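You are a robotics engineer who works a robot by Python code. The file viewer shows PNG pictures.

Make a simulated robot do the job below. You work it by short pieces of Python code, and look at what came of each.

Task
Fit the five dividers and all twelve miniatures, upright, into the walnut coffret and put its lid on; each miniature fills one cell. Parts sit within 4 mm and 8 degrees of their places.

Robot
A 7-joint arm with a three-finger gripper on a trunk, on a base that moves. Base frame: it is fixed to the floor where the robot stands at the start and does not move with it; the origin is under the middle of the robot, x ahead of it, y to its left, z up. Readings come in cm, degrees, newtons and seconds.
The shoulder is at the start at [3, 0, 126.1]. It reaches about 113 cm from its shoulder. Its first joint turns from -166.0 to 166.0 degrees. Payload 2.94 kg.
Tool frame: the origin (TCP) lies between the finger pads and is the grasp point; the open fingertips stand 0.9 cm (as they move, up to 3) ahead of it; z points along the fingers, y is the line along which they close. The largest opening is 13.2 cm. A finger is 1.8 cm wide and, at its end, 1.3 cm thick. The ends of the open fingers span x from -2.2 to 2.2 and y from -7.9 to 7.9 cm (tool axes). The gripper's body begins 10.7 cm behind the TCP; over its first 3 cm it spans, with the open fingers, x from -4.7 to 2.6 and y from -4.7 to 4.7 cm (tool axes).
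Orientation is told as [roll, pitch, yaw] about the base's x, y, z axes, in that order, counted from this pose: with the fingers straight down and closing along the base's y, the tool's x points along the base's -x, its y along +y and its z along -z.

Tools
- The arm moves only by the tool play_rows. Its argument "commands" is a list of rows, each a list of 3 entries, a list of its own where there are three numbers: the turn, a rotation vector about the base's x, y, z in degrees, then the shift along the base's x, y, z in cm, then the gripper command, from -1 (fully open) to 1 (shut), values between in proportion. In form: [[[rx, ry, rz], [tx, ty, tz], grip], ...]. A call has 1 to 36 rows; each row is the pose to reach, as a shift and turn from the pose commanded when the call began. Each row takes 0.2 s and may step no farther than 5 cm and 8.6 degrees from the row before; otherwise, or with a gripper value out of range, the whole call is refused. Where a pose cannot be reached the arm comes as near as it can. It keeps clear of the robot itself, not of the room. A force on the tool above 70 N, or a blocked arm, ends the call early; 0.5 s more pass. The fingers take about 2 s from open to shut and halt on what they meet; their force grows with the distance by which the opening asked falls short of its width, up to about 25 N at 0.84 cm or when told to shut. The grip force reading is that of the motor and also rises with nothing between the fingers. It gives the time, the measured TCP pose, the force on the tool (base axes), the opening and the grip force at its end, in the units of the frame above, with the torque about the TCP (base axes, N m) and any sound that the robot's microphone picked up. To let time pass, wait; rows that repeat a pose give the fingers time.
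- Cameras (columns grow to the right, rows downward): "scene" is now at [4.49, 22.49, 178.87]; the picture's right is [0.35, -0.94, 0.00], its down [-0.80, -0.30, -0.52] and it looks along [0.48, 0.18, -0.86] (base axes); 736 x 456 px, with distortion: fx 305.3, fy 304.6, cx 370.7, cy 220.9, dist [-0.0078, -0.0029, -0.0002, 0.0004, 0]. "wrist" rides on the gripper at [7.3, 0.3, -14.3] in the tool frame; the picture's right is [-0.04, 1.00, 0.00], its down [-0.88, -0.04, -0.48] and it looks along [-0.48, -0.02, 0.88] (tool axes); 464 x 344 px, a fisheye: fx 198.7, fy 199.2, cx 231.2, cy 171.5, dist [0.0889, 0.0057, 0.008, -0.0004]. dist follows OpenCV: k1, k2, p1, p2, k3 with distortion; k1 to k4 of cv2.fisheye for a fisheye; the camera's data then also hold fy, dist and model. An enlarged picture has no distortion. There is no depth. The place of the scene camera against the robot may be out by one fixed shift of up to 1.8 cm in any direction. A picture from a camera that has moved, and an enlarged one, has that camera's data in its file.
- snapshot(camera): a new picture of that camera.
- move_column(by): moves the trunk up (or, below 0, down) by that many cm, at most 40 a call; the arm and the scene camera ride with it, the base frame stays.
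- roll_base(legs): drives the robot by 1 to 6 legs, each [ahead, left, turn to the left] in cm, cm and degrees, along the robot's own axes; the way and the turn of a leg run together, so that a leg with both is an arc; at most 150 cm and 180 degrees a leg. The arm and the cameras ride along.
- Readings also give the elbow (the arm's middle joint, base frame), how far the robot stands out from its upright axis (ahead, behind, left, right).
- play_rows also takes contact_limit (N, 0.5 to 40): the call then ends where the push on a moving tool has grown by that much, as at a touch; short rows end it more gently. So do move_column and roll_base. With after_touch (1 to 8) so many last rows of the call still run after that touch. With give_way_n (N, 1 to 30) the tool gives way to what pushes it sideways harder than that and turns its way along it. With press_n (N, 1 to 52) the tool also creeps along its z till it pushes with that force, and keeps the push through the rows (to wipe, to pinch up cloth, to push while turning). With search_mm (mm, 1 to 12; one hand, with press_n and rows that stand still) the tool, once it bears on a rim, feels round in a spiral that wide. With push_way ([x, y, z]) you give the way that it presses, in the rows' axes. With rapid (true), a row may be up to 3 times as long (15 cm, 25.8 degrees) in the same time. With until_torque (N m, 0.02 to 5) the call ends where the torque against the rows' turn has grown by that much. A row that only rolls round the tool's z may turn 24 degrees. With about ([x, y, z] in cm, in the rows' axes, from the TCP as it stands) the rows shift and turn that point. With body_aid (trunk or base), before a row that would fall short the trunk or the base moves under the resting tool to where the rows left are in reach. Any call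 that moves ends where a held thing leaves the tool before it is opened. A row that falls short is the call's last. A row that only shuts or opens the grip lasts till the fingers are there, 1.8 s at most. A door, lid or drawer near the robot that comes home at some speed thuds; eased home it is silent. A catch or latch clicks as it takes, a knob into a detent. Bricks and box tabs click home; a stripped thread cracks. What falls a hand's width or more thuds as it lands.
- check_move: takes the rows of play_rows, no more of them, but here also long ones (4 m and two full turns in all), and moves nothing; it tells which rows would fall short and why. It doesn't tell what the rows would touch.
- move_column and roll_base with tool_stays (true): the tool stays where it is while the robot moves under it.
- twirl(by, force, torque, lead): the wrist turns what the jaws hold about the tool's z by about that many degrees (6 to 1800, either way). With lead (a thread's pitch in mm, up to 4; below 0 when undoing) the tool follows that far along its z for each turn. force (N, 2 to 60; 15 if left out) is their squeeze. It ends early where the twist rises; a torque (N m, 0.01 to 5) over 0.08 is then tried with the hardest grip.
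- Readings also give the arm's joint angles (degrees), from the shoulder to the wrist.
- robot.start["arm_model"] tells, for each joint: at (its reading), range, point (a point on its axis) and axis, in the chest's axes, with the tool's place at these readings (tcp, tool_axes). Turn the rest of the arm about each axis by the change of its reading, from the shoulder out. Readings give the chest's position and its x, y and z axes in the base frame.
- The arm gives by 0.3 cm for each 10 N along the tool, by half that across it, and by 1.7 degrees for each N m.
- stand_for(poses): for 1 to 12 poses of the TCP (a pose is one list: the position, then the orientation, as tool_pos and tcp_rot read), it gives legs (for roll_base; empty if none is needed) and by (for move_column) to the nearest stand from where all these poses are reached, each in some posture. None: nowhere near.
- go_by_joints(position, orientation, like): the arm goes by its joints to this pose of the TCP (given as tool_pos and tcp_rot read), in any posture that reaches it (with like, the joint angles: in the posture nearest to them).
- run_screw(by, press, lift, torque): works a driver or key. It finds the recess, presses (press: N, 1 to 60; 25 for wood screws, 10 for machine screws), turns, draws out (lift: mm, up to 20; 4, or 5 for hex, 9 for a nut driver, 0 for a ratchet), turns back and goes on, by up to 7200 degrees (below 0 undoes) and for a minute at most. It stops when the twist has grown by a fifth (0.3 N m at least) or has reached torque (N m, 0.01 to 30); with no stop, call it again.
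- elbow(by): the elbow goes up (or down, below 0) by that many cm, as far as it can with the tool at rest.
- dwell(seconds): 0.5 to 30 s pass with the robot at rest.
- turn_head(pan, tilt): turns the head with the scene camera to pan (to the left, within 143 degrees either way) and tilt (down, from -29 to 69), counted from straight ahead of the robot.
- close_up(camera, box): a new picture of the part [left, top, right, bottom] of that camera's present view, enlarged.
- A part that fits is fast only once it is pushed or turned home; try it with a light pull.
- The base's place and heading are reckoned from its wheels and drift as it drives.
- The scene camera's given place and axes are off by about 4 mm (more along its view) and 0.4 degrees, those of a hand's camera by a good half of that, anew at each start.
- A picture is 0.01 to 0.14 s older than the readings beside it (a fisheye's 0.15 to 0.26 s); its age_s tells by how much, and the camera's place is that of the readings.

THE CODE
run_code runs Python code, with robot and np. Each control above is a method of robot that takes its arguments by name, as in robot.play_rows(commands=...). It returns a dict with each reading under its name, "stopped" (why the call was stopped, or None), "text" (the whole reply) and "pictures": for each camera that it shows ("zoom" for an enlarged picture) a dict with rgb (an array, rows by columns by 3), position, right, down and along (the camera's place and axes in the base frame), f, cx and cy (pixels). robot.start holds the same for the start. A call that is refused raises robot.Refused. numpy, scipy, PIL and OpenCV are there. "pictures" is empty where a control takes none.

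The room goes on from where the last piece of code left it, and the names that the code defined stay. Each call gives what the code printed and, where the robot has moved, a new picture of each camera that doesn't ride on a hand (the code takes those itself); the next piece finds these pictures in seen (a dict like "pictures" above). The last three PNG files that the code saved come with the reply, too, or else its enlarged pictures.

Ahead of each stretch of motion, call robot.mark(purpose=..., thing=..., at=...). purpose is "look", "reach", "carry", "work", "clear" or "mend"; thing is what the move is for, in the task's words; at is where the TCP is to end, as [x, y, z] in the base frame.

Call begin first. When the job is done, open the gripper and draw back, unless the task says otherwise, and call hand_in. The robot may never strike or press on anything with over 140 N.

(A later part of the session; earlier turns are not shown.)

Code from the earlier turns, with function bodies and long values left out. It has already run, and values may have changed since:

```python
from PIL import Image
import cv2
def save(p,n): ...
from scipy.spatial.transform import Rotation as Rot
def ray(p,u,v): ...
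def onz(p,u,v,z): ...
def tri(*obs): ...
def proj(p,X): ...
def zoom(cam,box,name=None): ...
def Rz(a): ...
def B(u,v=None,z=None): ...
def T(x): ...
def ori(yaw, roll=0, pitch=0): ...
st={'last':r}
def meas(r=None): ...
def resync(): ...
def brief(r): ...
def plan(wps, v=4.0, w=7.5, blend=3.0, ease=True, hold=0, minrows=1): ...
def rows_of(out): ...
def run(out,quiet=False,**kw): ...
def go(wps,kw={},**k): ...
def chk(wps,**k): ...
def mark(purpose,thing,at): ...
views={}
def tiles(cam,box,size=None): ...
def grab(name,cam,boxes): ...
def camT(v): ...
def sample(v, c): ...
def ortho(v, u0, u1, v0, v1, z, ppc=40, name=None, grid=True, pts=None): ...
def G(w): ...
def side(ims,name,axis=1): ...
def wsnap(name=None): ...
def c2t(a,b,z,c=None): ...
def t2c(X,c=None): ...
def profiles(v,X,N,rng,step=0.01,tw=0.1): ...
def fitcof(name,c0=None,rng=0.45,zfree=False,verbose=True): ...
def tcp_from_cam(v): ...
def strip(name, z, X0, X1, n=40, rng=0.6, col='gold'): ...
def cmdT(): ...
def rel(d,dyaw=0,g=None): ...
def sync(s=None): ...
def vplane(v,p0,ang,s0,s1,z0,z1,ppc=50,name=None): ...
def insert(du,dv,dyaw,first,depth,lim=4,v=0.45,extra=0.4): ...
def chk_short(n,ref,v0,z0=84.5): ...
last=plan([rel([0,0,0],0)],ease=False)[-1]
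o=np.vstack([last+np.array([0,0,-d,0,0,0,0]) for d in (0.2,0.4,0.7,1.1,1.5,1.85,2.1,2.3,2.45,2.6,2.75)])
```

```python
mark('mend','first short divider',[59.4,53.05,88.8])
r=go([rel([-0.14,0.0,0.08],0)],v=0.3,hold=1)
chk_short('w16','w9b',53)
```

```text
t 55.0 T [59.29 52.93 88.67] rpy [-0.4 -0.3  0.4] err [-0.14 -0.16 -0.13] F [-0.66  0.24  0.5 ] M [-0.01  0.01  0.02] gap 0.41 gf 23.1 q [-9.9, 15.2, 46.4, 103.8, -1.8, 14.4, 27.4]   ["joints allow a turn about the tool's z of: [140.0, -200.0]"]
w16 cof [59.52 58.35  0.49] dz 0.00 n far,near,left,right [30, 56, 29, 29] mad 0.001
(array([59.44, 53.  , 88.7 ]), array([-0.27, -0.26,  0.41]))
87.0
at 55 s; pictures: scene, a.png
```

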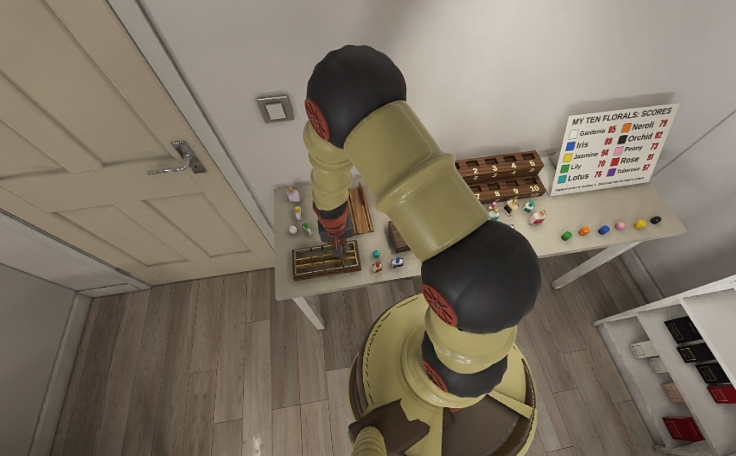

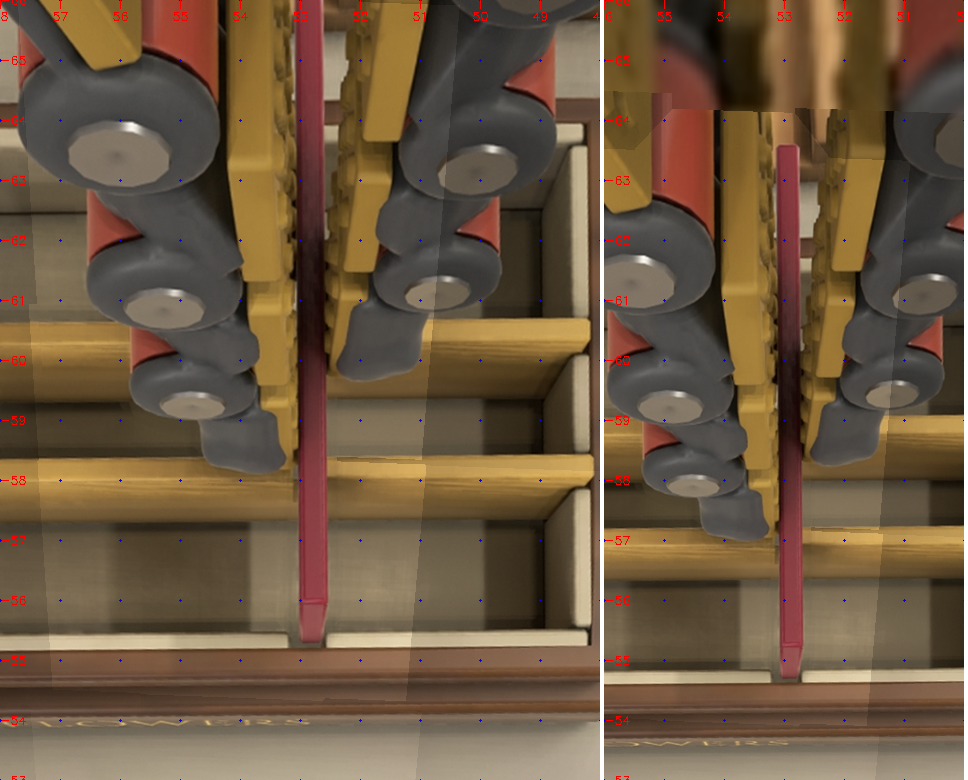

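```python
mark('carry','first short divider',[59.4,53.0,86.6])
last=plan([rel([0.02,0.02,0],0)],ease=False)[-1]
o=np.vstack([last+np.array([0,0,-d,0,0,0,0]) for d in (0.2,0.4,0.7,1.1,1.5,1.85,2.1,2.3,2.45,2.6,2.75)])
r=run(o,contact_limit=6)
chk_short('w17','w9b',53)
p=zoom('scene',[280,215,380,290],'c.png')
```

```text
t 57.5 T [59.35 53.06 86.65] rpy [-0.5 -0.2  0.4] err [-0.11 -0.05  0.6 ] F [-0.35 -0.08  2.  ] M [-0.02  0.07  0.02] gap 0.41 gf 23.0 q [-10.0, 17.9, 47.4, 101.9, -2.1, 12.7, 27.8] STOP stopped in row 10: the force on the tool changed by as much as was asked; the commanded pose now lies on the row's line, as far along as the tool got ["joints allow a turn about the tool's z of: [140.0, -200.0]", "stopped in row 10: the force on the tool changed by as much as was asked; the commanded pose now lies on the row's line, as far along as the tool got"]
w17 cof [59.41 58.31  0.51] dz 0.00 n far,near,left,right [33, 56, 29, 29] mad 0.011
(array([59.31, 53.05, 86.69]), array([-0.36, -0.28,  0.48]))
84.97999999999999
at 58 s; pictures: scene, a.png, c.png
```

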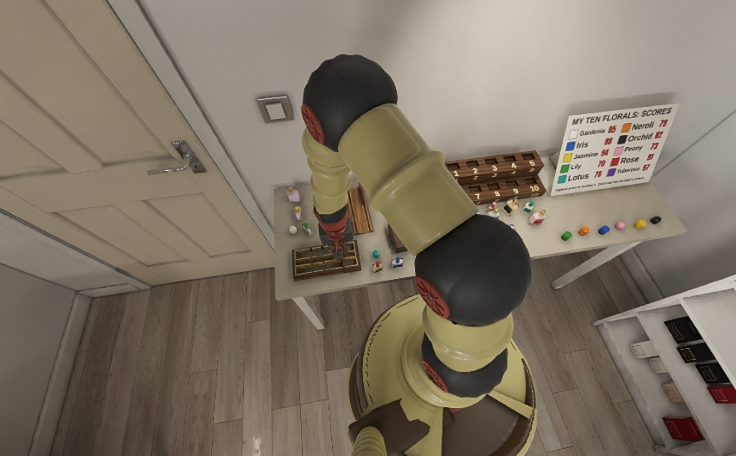

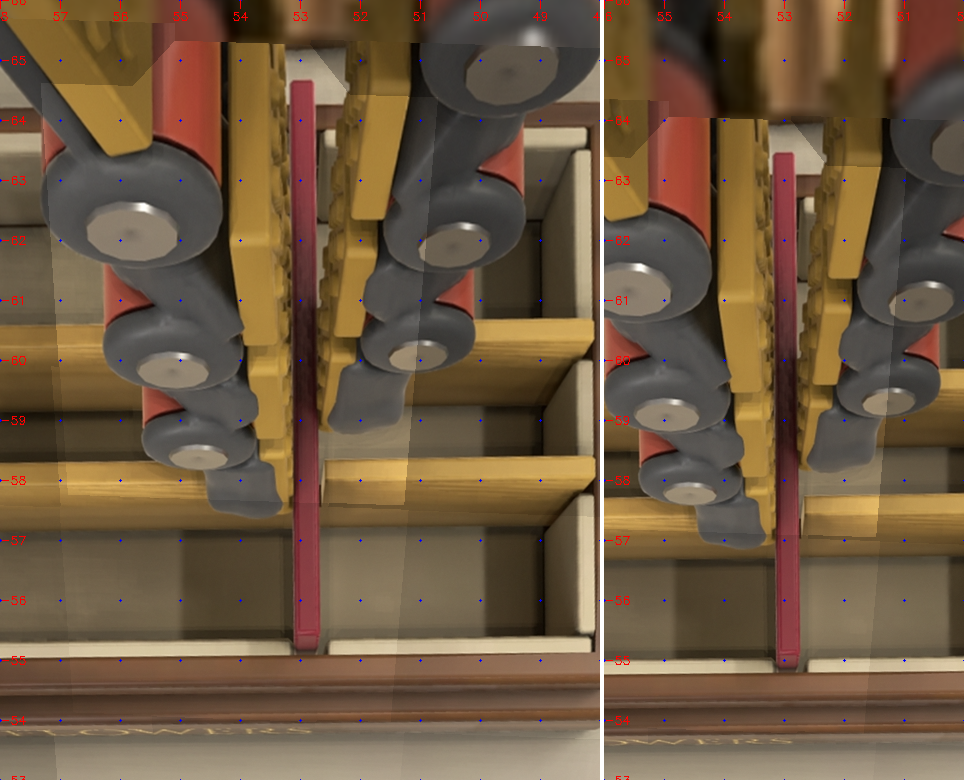

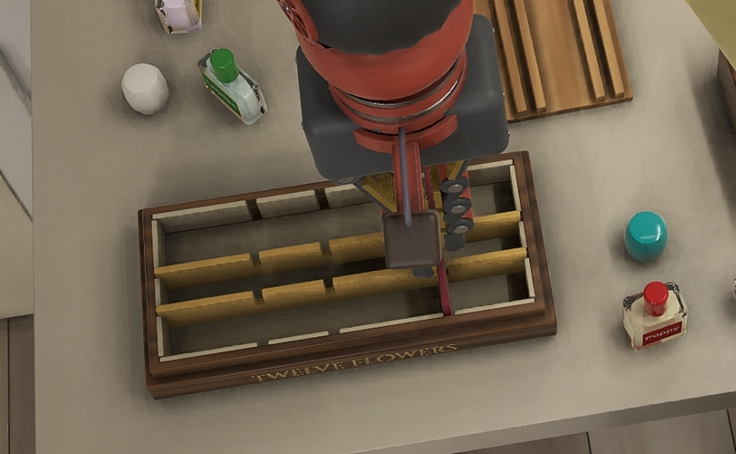

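```python
print(sync(views['w17']['full']))
mark('clear','first short divider',[59.4,53,91])
r=go([rel([0,0,0],0,G(1.3))])
p0=T(st['P'])
mark('reach','second short divider',[77.15,56.4,88.5])
r=go([([p0[0],p0[1],91.5],None,None),([77.15,56.42,91.5],ori(2.9),G(1.8)),([77.15,56.42,88.3],ori(2.9),None)],v=3,w=8,blend=1.8,hold=1)
grab('w18','wrist',[[165,40,300,240],[300,60,440,200]]); print(tcp_from_cam(views['w18']))
ortho('w18',64,90,50,76,84.5,ppc=40,name='a.png')
p=zoom('scene',[280,215,380,290],'c.png')
```

```text
(array([59.32, 53.06, 86.68]), array([-0.4 , -0.26,  0.46]))
t 58.7 T [59.32 53.09 86.64] rpy [-0.5  0.   0.4] err [ 0.    0.04 -0.04] F [-0.   -1.17 -1.1 ] M [0.04 0.01 0.01] gap 1.27 gf 0.0 q [-10.0, 17.8, 47.4, 101.9, -2.3, 12.7, 28.0]   ['mean force: [0.43, -0.31, 1.42]', "joints allow a turn about the tool's z of: [140.0, -200.0]"]
t 61.6 T [77.31 56.62 88.21] rpy [0.  0.2 2.6] err [ 0.16  0.2  -0.09] F [-1.  -0.7 -0.2] M [-0.03  0.    0.02] gap 1.88 gf 0.1 q [-5.1, 34.0, 35.5, 79.0, 0.3, 31.2, 18.4]   ["joints allow a turn about the tool's z of: [150.0, -190.0]"]
(array([77.47, 56.47, 88.26]), array([0.07, 0.22, 2.65]))
at 62 s; pictures: scene, a.png, c.png
```

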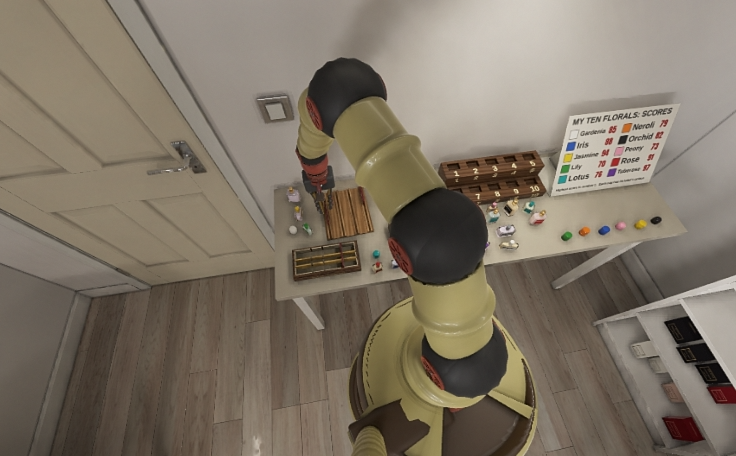

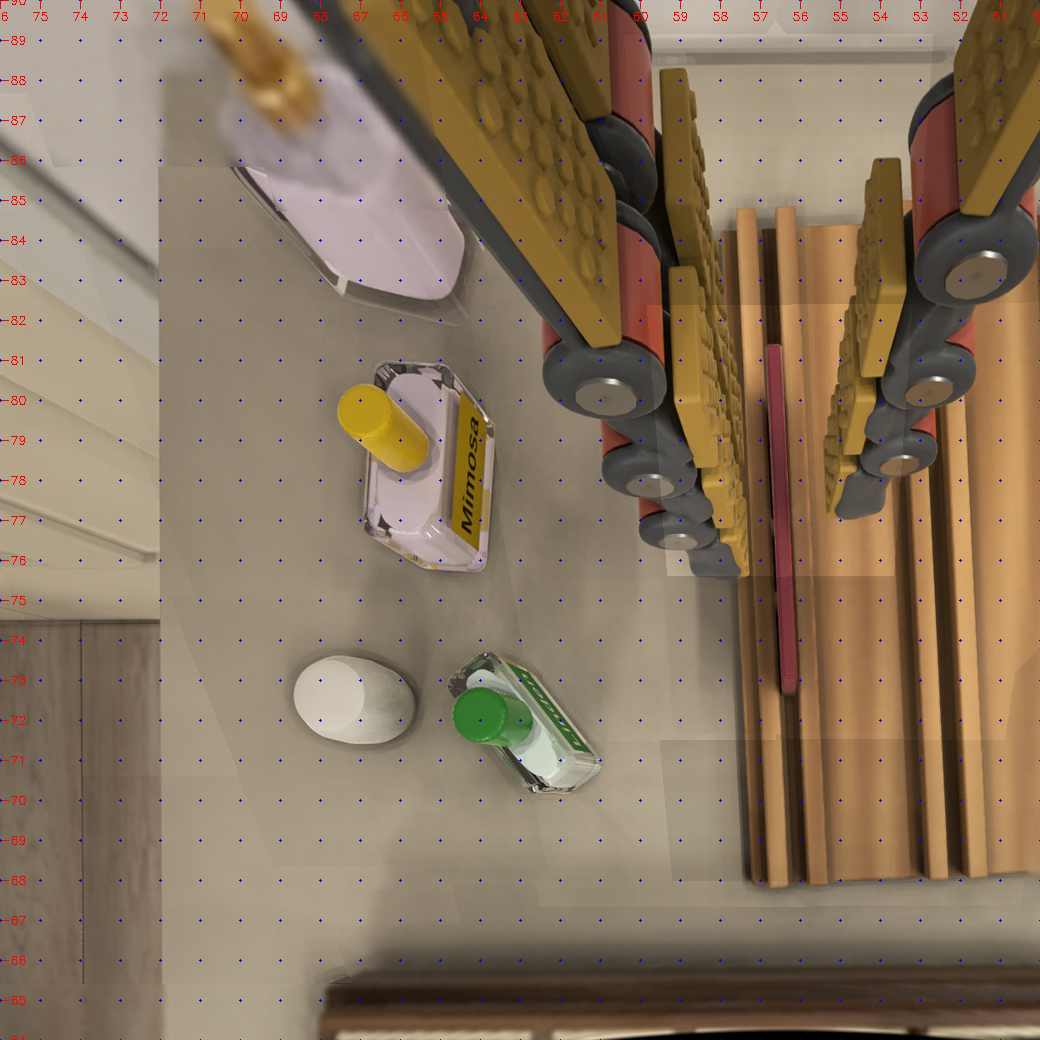

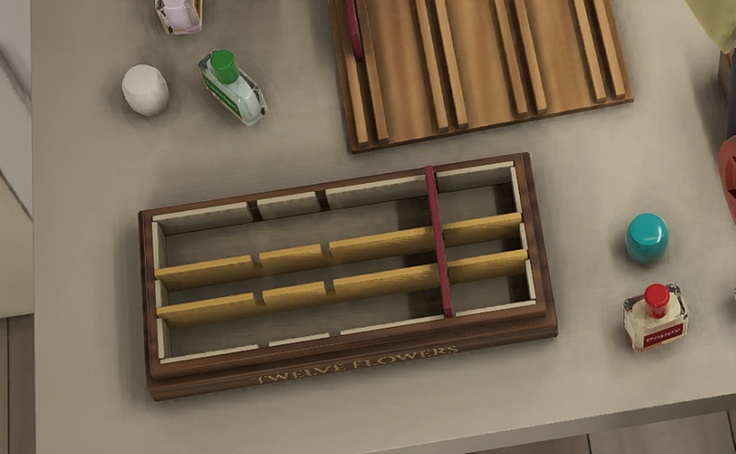

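```python
r=go([rel([-0.25,0.07,-0.7],0),rel([-0.25,0.07,-2.1],0)],v=1.6,blend=0.3,kw=dict(contact_limit=8))
assert not r['stopped']
r=go([rel([0,0,0],0,1.0)])
grab('w18b','wrist',[[190,60,270,200]]); print(tcp_from_cam(views['w18b']))
assert 0.2<r['finger_gap']<0.6
p0=T(st['P'])
mark('carry','second short divider',[59.4,62.95,86.6])
wps=[([p0[0],p0[1],92.3],None,None),([59.3,62.95,92.3],ori(0.45),None),([59.3,62.95,89.5],ori(0.45),None)]
r=go(wps,v=2.6,w=7,blend=1.3,hold=2)
def meas_short(n,ref,b,sgn=1,show=True,new=True):
    if new: grab(n,'wrist',[[110,50,370,200]])
    c=fitcof(n); v=views[n]; zt=84.3+tcp_from_cam(v)[0][2]-tcp_from_cam(views[ref])[0][2]; zb=zt-3.54
    tgt=c2t(0,b,0,c); v0=tgt[1]; out=[]
    for z in (zt,zb):
        im=ortho(n,53,66,v0-1.2,v0+1.2,z,ppc=100,grid=False).astype(float)
        m=(im[...,0]>1.45*im[...,1])&(im[...,2]>0.97*im[...,1])&(im[...,0]>70)
        m=cv2.morphologyEx(m.astype(np.uint8),cv2.MORPH_OPEN,np.ones((3,7)))
        rows=np.where(m.sum(1)>15)[0]; us=66-rows/100; vc=np.array([v0+1.2-np.where(m[i])[0].mean()/100 for i in rows])
        out.append((us,vc))
    us,vc=out[0]; far=us.max() if sgn>0 else us.min(); sel=abs(us-far)<0.8; vfar=np.median(vc[sel])
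    sel=(abs(us-far)>7.4)&(abs(us-far)<8.3); vnear=np.median(vc[sel])
    us,vc=out[1]; nb=us.min() if sgn>0 else us.max(); vnb=np.median(vc[(abs(us-nb)<0.2)])
    yaw=np.degrees((vfar-vnear)*sgn/7.45); cu=(far+nb)/2; cv_=vnb+sgn*4.15*np.radians(yaw)
    print('zt %.2f zb %.2f far %.2f nb %.2f len %.2f  vtop %.2f vbot %.2f yaw %.2f'%(zt,zb,far,nb,abs(far-nb),(vfar+vnear)/2,cv_,yaw))
    d=np.array([tgt[0]-cu,tgt[1]-cv_,c[2]-yaw]); print('correction',d)
    if show: side([ortho(n,53,66,v0-5,v0+5,83.3,ppc=60),ortho(n,53,66,v0-3,v0+3,zt,ppc=60)],'a.png',1)
    return d,zb
for n in ['w10','w13','w15','w16']: meas_short(n,'w9b',-5.44,new=False,show=False)
d,zb=meas_short('w19','w18b',4.61)
```

```text
t 63.1 T [77.02 56.39 86.1 ] rpy [0.  0.2 2.6] err [ 0.12 -0.1  -0.1 ] F [-0.23 -0.34  0.1 ] M [-0.02 -0.   -0.03] gap 1.88 gf 0.0 q [-5.2, 35.7, 36.4, 78.5, 0.3, 29.3, 18.5]   ["joints allow a turn about the tool's z of: [150.0, -190.0]"]
t 65.0 T [77.01 56.36 86.1 ] rpy [0.  0.2 2.6] err [ 0.11 -0.13 -0.1 ] F [-0.6   0.11  0.4 ] M [-0.01  0.01  0.02] gap 0.4 gf 23.3 q [-5.3, 35.7, 36.3, 78.5, 0.2, 29.4, 18.7]   ['mean force: [-0.27, 0.1, -0.21]', "joints allow a turn about the tool's z of: [150.0, -190.0]"]
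(array([76.93, 56.47, 86.22]), array([-0.07,  0.34,  2.58]))
t 68.1 T [59.3  62.82 89.52] rpy [0.2 0.  0.1] err [-0.   -0.13  0.02] F [-0.85 -0.01  0.1 ] M [0.   0.01 0.01] gap 0.4 gf 22.9 q [-20.3, 19.0, 43.4, 97.4, 0.3, 19.8, 36.0]   ['mean force: [0.16, 0.09, -0.4]', "joints allow a turn about the tool's z of: [130.0, -200.0]"]
w10 cof [59.44 58.28  0.29] dz 0.00 n far,near,left,right [31, 56, 29, 29] mad 0.011
zt 88.02 zb 84.48 far 63.96 nb 56.11 len 7.85  vtop 52.78 vbot 52.71 yaw 0.42
correction [-0.57  0.13 -0.14]
w13 cof [59.37 58.26  0.36] dz 0.00 n far,near,left,right [31, 56, 29, 29] mad 0.020
zt 86.83 zb 83.29 far 63.67 nb 55.86 len 7.81  vtop 52.70 vbot 52.61 yaw 0.54
correction [-0.36  0.21 -0.18]
w15 cof [59.44 58.45  0.53] dz 0.00 n far,near,left,right [30, 56, 29, 29] mad 0.000
zt 86.89 zb 83.35 far 63.80 nb 55.86 len 7.94  vtop 53.05 vbot 52.96 yaw 0.50
correction [-0.34  0.04  0.03]
w16 cof [59.52 58.35  0.49] dz 0.00 n far,near,left,right [30, 56, 29, 29] mad 0.001
zt 86.82 zb 83.28 far 63.69 nb 55.77 len 7.92  vtop 52.91 vbot 52.84 yaw 0.46
correction [-0.17  0.08  0.03]
w19 cof [59.48 58.26  0.65] dz 0.00 n far,near,left,right [31, 54, 29, 28] mad 0.009
zt 87.57 zb 84.03 far 64.02 nb 55.61 len 8.41  vtop 62.71 vbot 62.77 yaw 0.27
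correction [-0.39  0.1   0.38]
at 68 s; pictures: scene, a.png
```

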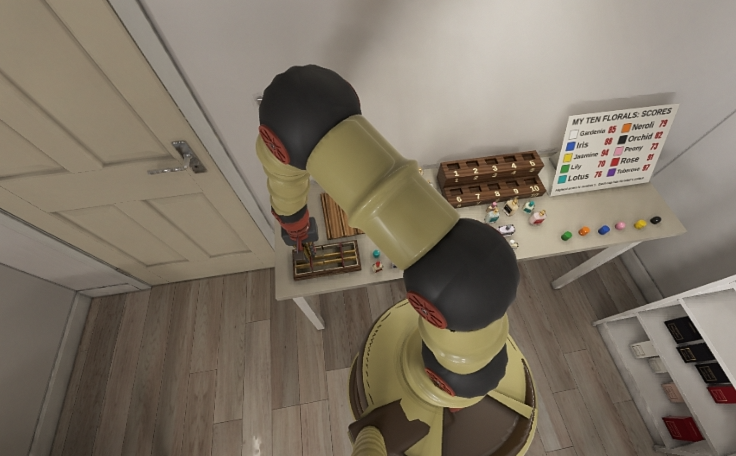

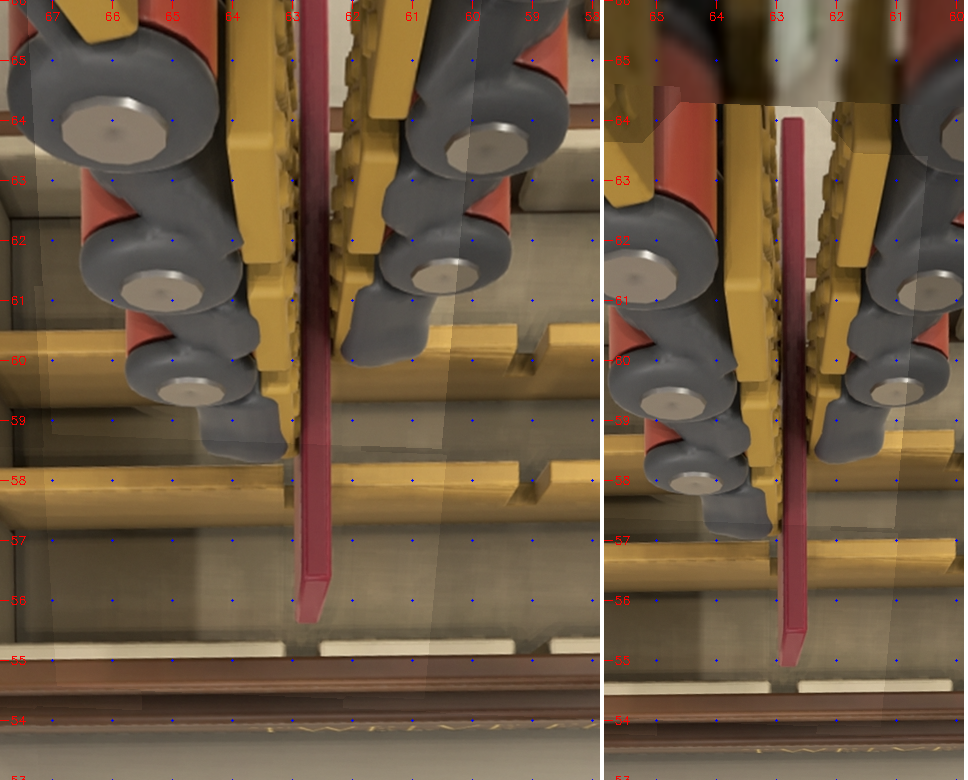

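```python
r=go([rel([-0.31,0.1,-0.25],0.3)],v=0.3,hold=2)
d,zb=meas_short('w20','w18b',4.61)
```

```text
t 69.1 T [58.99 63.   89.09] rpy [0.2 0.  0.1] err [ 0.   -0.05 -0.16] F [-0.22 -0.02 -0.1 ] M [0.01 0.04 0.01] gap 0.4 gf 23.3 q [-20.7, 19.2, 43.7, 97.5, 0.3, 19.4, 36.4]   ['mean force: [0.39, -0.01, -0.61]', "joints allow a turn about the tool's z of: [130.0, -200.0]"]
w20 cof [59.53 58.34  0.52] dz 0.00 n far,near,left,right [32, 55, 29, 29] mad 0.000
zt 87.28 zb 83.74 far 63.72 nb 55.26 len 8.46  vtop 62.96 vbot 62.98 yaw 0.12
correction [-0.   -0.02  0.4 ]
at 69 s; pictures: scene, a.png
```

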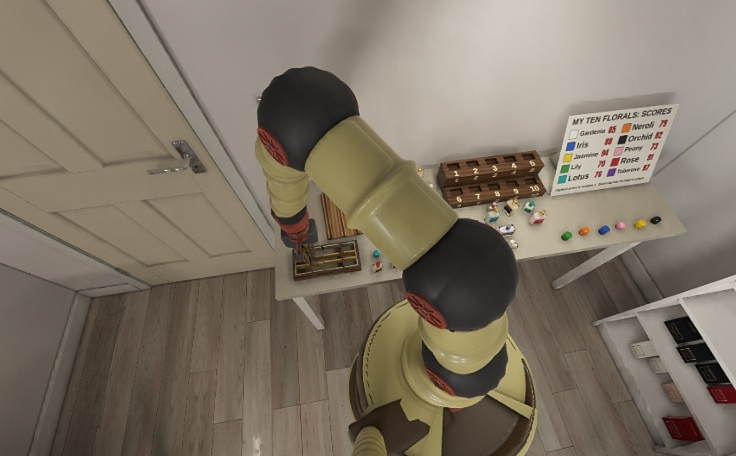

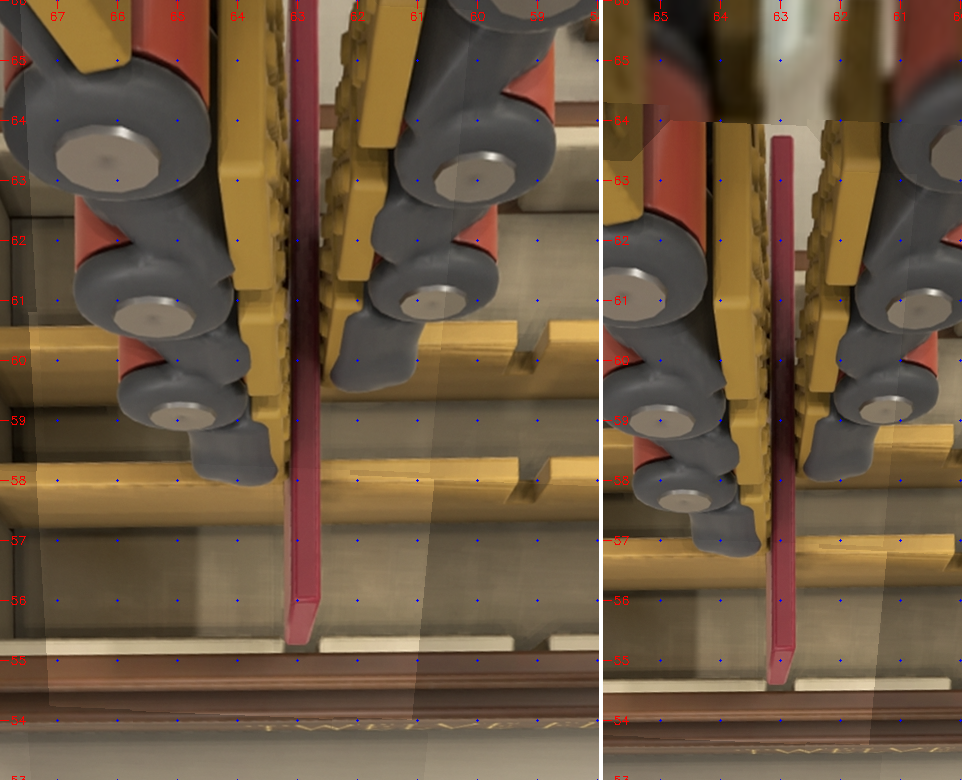

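```python
def lower(depth,lim=6,du=0,dv=0,dyaw=0):
    last=plan([rel([du,dv,0],dyaw)],ease=False)[-1]
    ds=[0.2,0.45,0.75]
    while ds[-1]<depth-0.85: ds.append(ds[-1]+0.45)
    ds+=[x for x in np.arange(depth-0.4,depth+0.5,0.17) if x>ds[-1]+0.08]
    return run(np.vstack([last+np.array([0,0,-d,0,0,0,0]) for d in ds]),contact_limit=lim)
r=lower(2.6,du=0.02,dyaw=0.15)
s=wsnap(); print(tcp_from_cam(s))
p=zoom('scene',[280,215,380,290],'c.png')
```

```text
t 71.8 T [59.22 62.95 86.37] rpy [0.  0.  0.6] err [ 0.21 -0.1   0.17] F [ 0.71 -0.69  3.6 ] M [ 0.    0.09 -0.02] gap 0.4 gf 23.0 q [-20.7, 22.4, 44.7, 95.4, 0.4, 17.2, 35.8]   ["joints allow a turn about the tool's z of: [130.0, -200.0]"]
cam T [ 51.95  63.14 100.84] in tool [  7.27   0.26 -14.47]
(array([59.19, 62.95, 86.5 ]), array([0.08, 0.01, 0.8 ]))
at 72 s; pictures: scene, c.png
```

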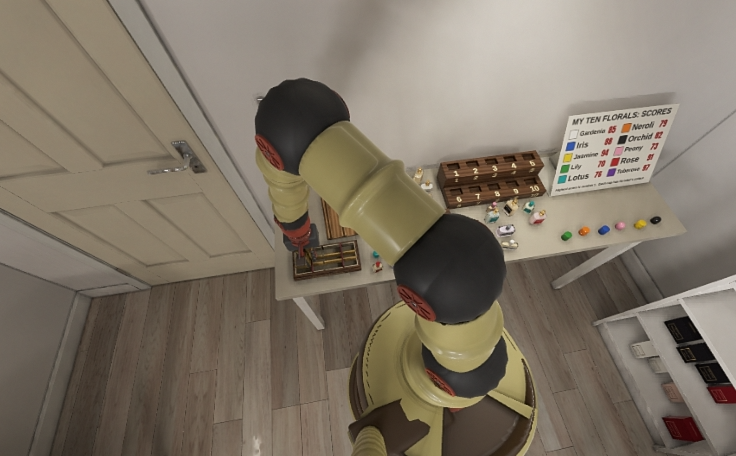

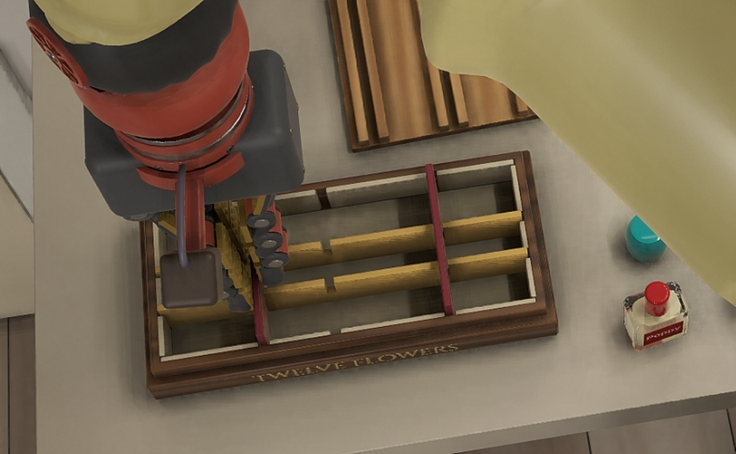

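```python
mark('clear','second short divider',[59.2,63,91])
r=go([rel([0,0,0.1],0,G(1.3))])
p0=T(st['P'])
mark('reach','third short divider',[83.2,42.65,88.5])
r=go([([p0[0],p0[1],92],None,None),([83.1,42.65,92],ori(2.6),G(1.7)),([83.1,42.65,88.4],ori(2.6),None)],v=3.5,w=8,blend=1.8,hold=1)
grab('w21','wrist',[[165,40,300,240],[10,40,170,200]]); print(tcp_from_cam(views['w21']))
ortho('w21',68,92,20,48,84.3,ppc=40,name='a.png')
grab('s21','scene',[[280,175,420,290],[480,185,560,260]])
p=zoom('scene',[280,215,380,290],'c.png')
```

```text
t 72.7 T [59.22 62.9  86.38] rpy [0.1 0.  0.6] err [ 0.21 -0.15  0.08] F [ 0.38 -0.14  4.6 ] M [ 0.02 -0.01 -0.06] gap 1.26 gf 0.0 q [-20.6, 22.5, 44.7, 95.4, 0.6, 17.3, 35.5]   ["joints allow a turn about the tool's z of: [130.0, -200.0]"]
t 76.7 T [83.35 42.7  88.28] rpy [-0.1  0.4  2.2] err [ 0.25  0.05 -0.12] F [0.11 0.6  0.  ] M [0.04 0.02 0.02] gap 1.67 gf 0.0 q [8.7, 36.7, 34.1, 75.4, 0.2, 33.8, 5.1]   ["joints allow a turn about the tool's z of: [160.0, -170.0]"]
(array([83.38, 42.77, 88.32]), array([0.13, 0.38, 2.29]))
at 77 s; pictures: scene, a.png, c.png
```

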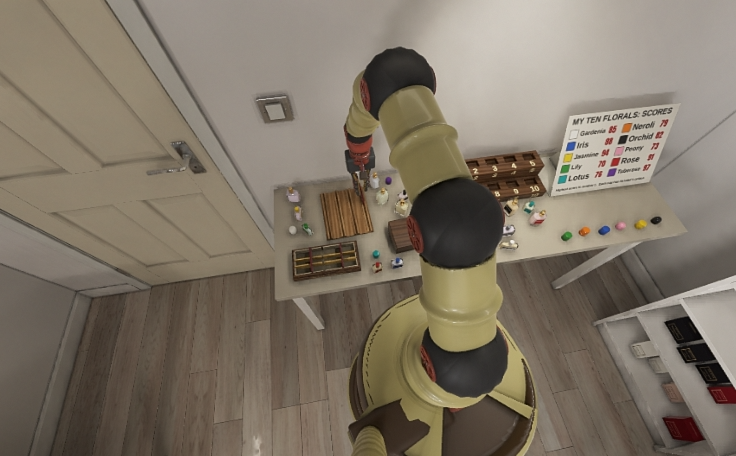

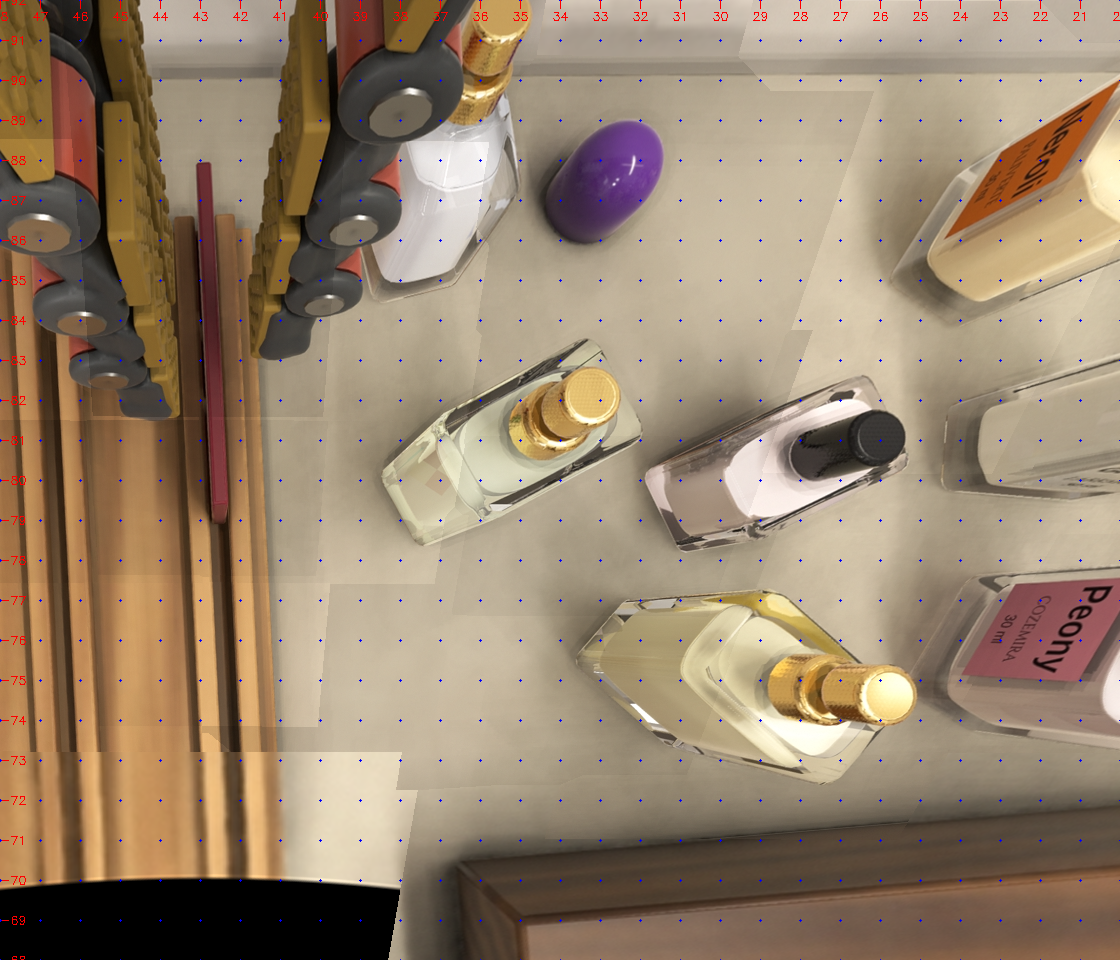

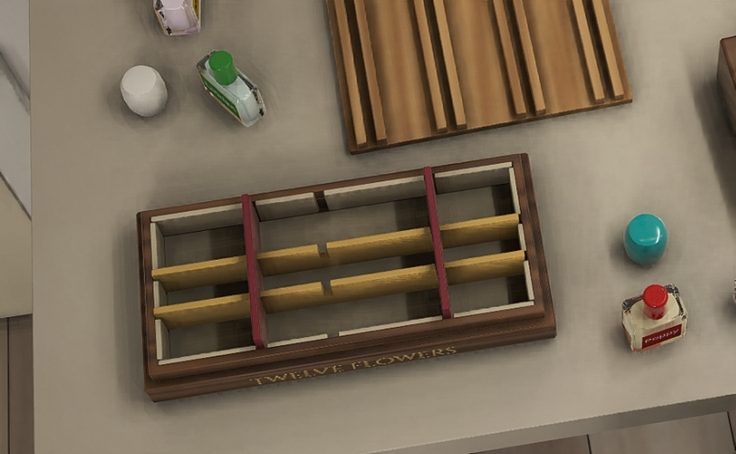

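```python
r=go([rel([0.3,0.03,-0.7],0.5),rel([0.3,0.03,-2.05],0.5)],v=1.6,blend=0.3,kw=dict(contact_limit=8))
assert not r['stopped']
r=go([rel([0,0,0],0,1.0)])
grab('w21b','wrist',[[190,60,270,200]]); print(tcp_from_cam(views['w21b']))
assert 0.2<r['finger_gap']<0.6
p0=T(st['P'])
mark('carry','third short divider',[59.4,59.1,86.6])
wps=[([p0[0],p0[1],93],None,None),([71,51,93.5],ori(90),None),([59.4,59.1,93],ori(180.45),None),([59.4,59.1,89.7],ori(180.45),None)]
chk(wps,v=3,w=8,blend=1.3,hold=2)
r=go(wps,v=3,w=8,blend=1.3,hold=2)
d,zb=meas_short('w22','w21b',0.79,sgn=-1)
p=zoom('scene',[280,215,380,290],'c.png')
```

```text
t 77.9 T [83.54 42.71 86.21] rpy [-0.1 -0.2  2.7] err [ 0.14  0.03 -0.14] F [ 0.29  0.21 -0.1 ] M [ 0.06  0.01 -0.01] gap 1.67 gf 0.2 q [8.8, 38.6, 34.6, 74.2, 0.0, 32.2, 4.8]   ["joints allow a turn about the tool's z of: [160.0, -170.0]"]
t 79.1 T [83.53 42.72 86.2 ] rpy [-0.1 -0.1  2.7] err [ 0.13  0.04 -0.15] F [ 0.11 -0.57  0.  ] M [-0.02  0.01  0.01] gap 0.39 gf 23.3 q [8.8, 38.7, 34.5, 74.2, -0.1, 32.2, 4.8]   ['mean force: [0.15, -0.1, -0.16]', "joints allow a turn about the tool's z of: [160.0, -170.0]"]
(array([83.61, 42.56, 86.3 ]), array([-0.05, -0.08,  2.8 ]))
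29 every row is in reach
t 85.6 T [59.47 58.77 89.69] rpy [   0.     0.  -179.9] err [ 0.07 -0.33 -0.01] F [ 0.34 -0.23 -0.2 ] M [-0.02  0.01 -0.01] gap 0.39 gf 22.8 q [-16.1, 16.6, 45.0, 99.9, 0.4, 18.3, -148.2]   ['mean force: [-0.21, 0.27, -0.38]', "joints allow a turn about the tool's z of: [320.0, -20.0]"]
w22 cof [59.52 58.26  0.51] dz 0.00 n far,near,left,right [55, 31, 29, 29] mad 0.009
zt 87.68 zb 84.14 far 55.51 nb 63.36 len 7.85  vtop 58.82 vbot 58.90 yaw -0.08
correction [0.07 0.15 0.59]
at 86 s; pictures: scene, a.png, c.png
```

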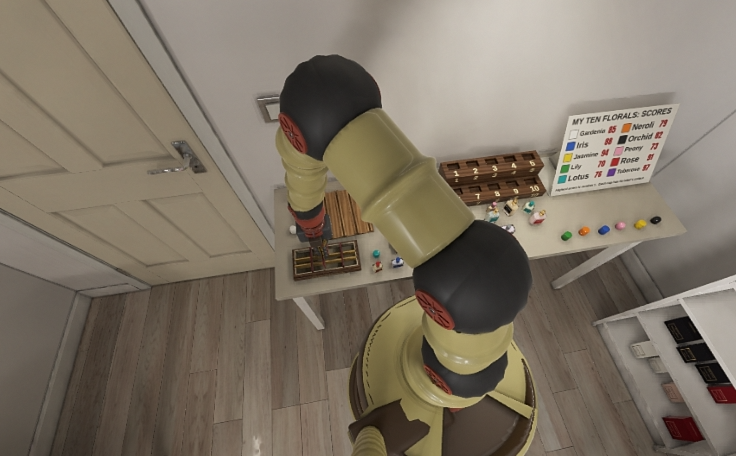

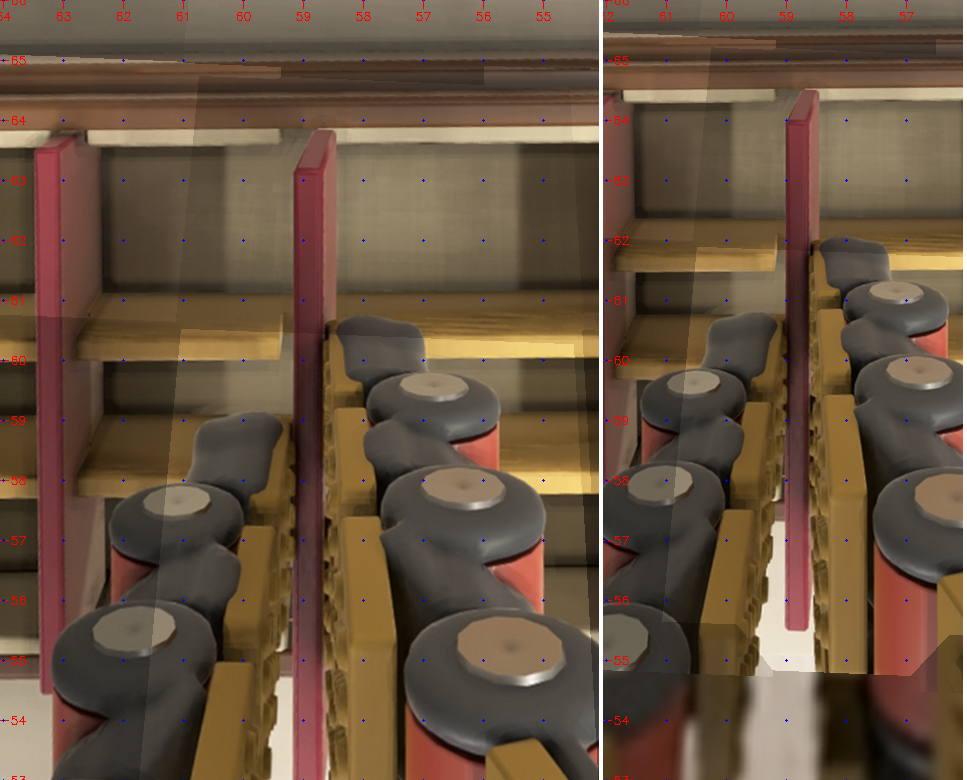

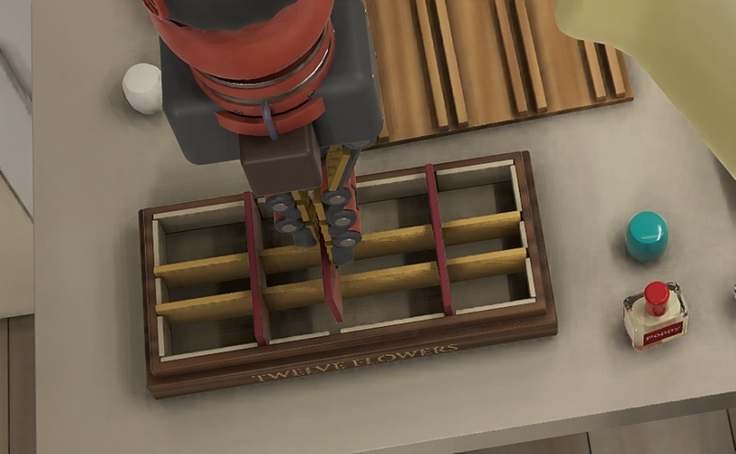

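```python
p,R,g=rel([-0.21,0.2,-0.3],0.55)
R=Rot.from_rotvec(B([1,0,0])*2.0,degrees=True)*R
r=go([(p,R,None)],v=0.3,hold=2)
d,zb=meas_short('w23','w21b',0.79,sgn=-1)
```

```text
t 86.9 T [59.48 59.1  89.29] rpy [  -1.6    0.1 -179.5] err [ 0.29 -0.2  -0.11] F [-0.61  0.65  0.2 ] M [ 0.01 -0.01  0.  ] gap 0.39 gf 22.7 q [-15.8, 16.4, 45.7, 100.0, 4.7, 16.7, -153.0]   ['mean force: [0.14, 0.13, -0.27]', "joints allow a turn about the tool's z of: [330.0, -20.0]"]
w23 cof [59.42 58.32  0.57] dz 0.00 n far,near,left,right [56, 33, 29, 29] mad 0.025
zt 87.21 zb 83.67 far 55.32 nb 63.16 len 7.84  vtop 59.20 vbot 59.37 yaw 0.38
correction [ 0.18 -0.26  0.19]
at 87 s; pictures: scene, a.png
```

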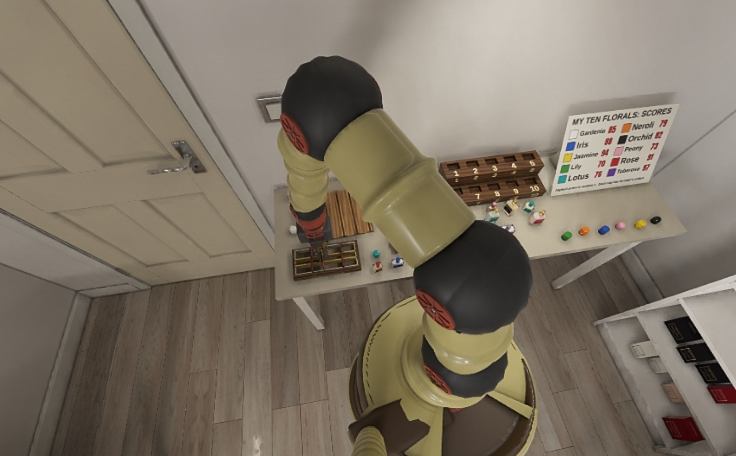

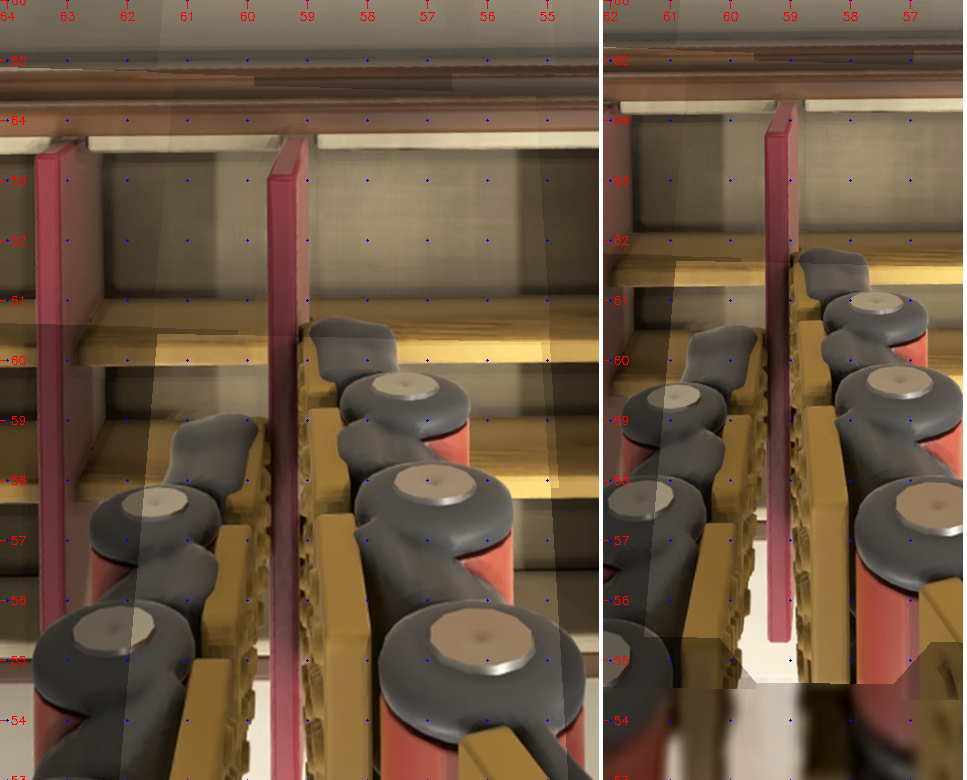

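```python
r=go([rel([-0.13,0,-0.1],0)],v=0.3,hold=1)
d,zb=meas_short('w24','w21b',0.79,sgn=-1)
```

```text
t 87.7 T [59.25 59.05 89.19] rpy [  -1.6    0.1 -179.5] err [ 0.19 -0.25 -0.11] F [-0.11  0.57 -0.2 ] M [-0.01 -0.02  0.02] gap 0.39 gf 23.1 q [-16.0, 16.5, 45.8, 100.1, 4.7, 16.4, -152.8]   ["joints allow a turn about the tool's z of: [330.0, -20.0]"]
w24 cof [59.52 58.42  0.47] dz 0.00 n far,near,left,right [56, 34, 29, 29] mad 0.009
zt 87.06 zb 83.52 far 55.20 nb 63.04 len 7.84  vtop 59.30 vbot 59.47 yaw 0.27
correction [ 0.39 -0.26  0.2 ]
at 88 s; pictures: scene, a.png
```

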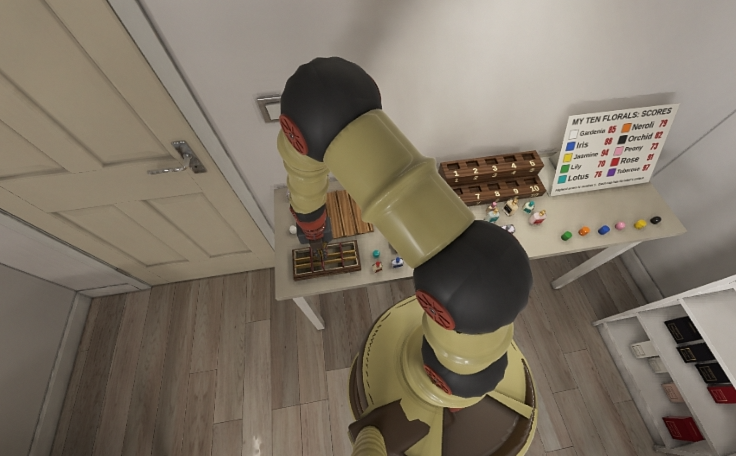

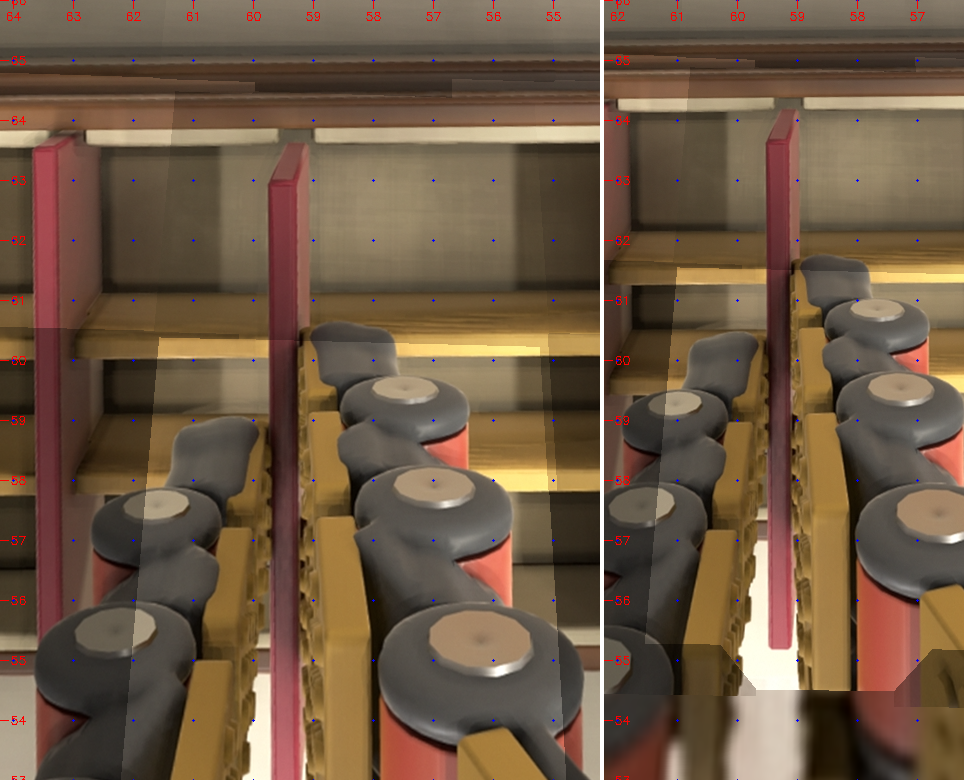

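```python
r=lower(2.4,du=0.06,lim=5)
s=wsnap(); print(tcp_from_cam(s))
p=zoom('scene',[280,215,380,290],'c.png')
```

```text
t 89.0 T [59.42 59.24 88.52] rpy [  -1.6    0.2 -179.5] err [ 0.3  -0.06  2.07] F [0.39 0.18 0.  ] M [-0.    0.02 -0.01] gap 0.39 gf 23.2 q [-15.9, 17.1, 46.0, 99.6, 4.9, 16.1, -153.1] STOP stopped in row 4: the force on the tool changed by as much as was asked; the commanded pose now lies on the row's line, as far along as the tool got ["joints allow a turn about the tool's z of: [330.0, -20.0]", "stopped in row 4: the force on the tool changed by as much as was asked; the commanded pose now lies on the row's line, as far along as the tool got"]
cam T [ 66.69  58.5  103.06] in tool [  7.32   0.39 -14.53]
(array([59.49, 59.14, 88.71]), array([  -1.57,    0.17, -179.48]))
at 89 s; pictures: scene, c.png
```

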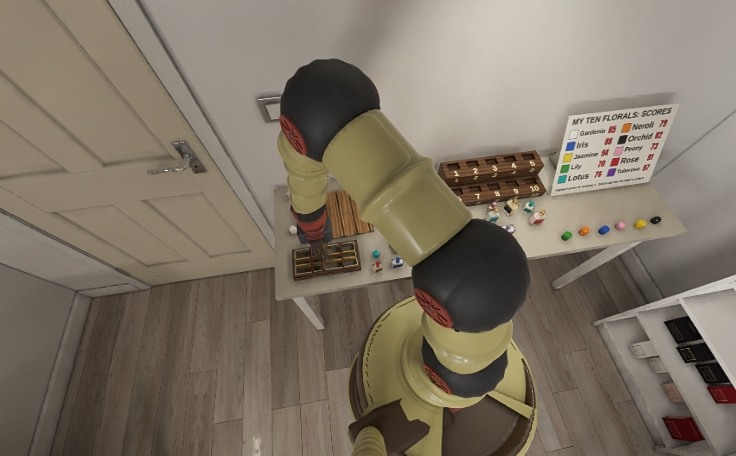

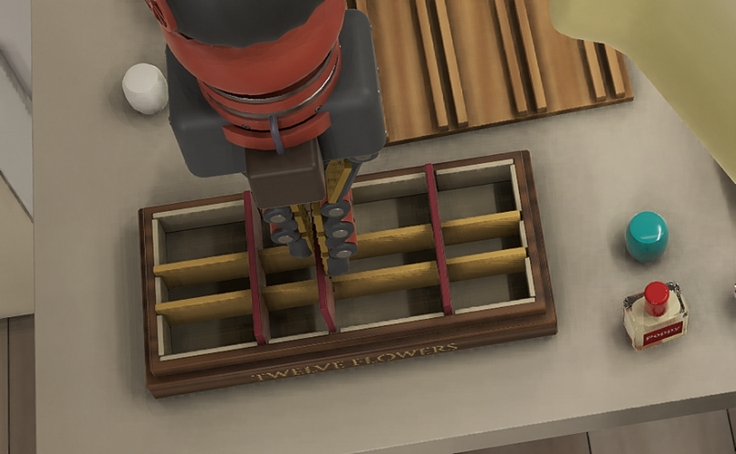

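```python
d,zb=meas_short('w25','w21b',0.79,sgn=-1)
p=zoom('scene',[300,245,345,275]); Image.fromarray(p['rgb']).resize((p['rgb'].shape[1]*3,p['rgb'].shape[0]*3),Image.BICUBIC).save('c.png')
```

```text
w25 cof [59.44 58.38  0.42] dz 0.00 n far,near,left,right [56, 33, 29, 29] mad 0.002
zt 86.71 zb 83.17 far 55.31 nb 63.15 len 7.84  vtop 59.28 vbot 59.45 yaw 0.27
correction [ 0.21 -0.28  0.16]
at 89 s; pictures: a.png
```

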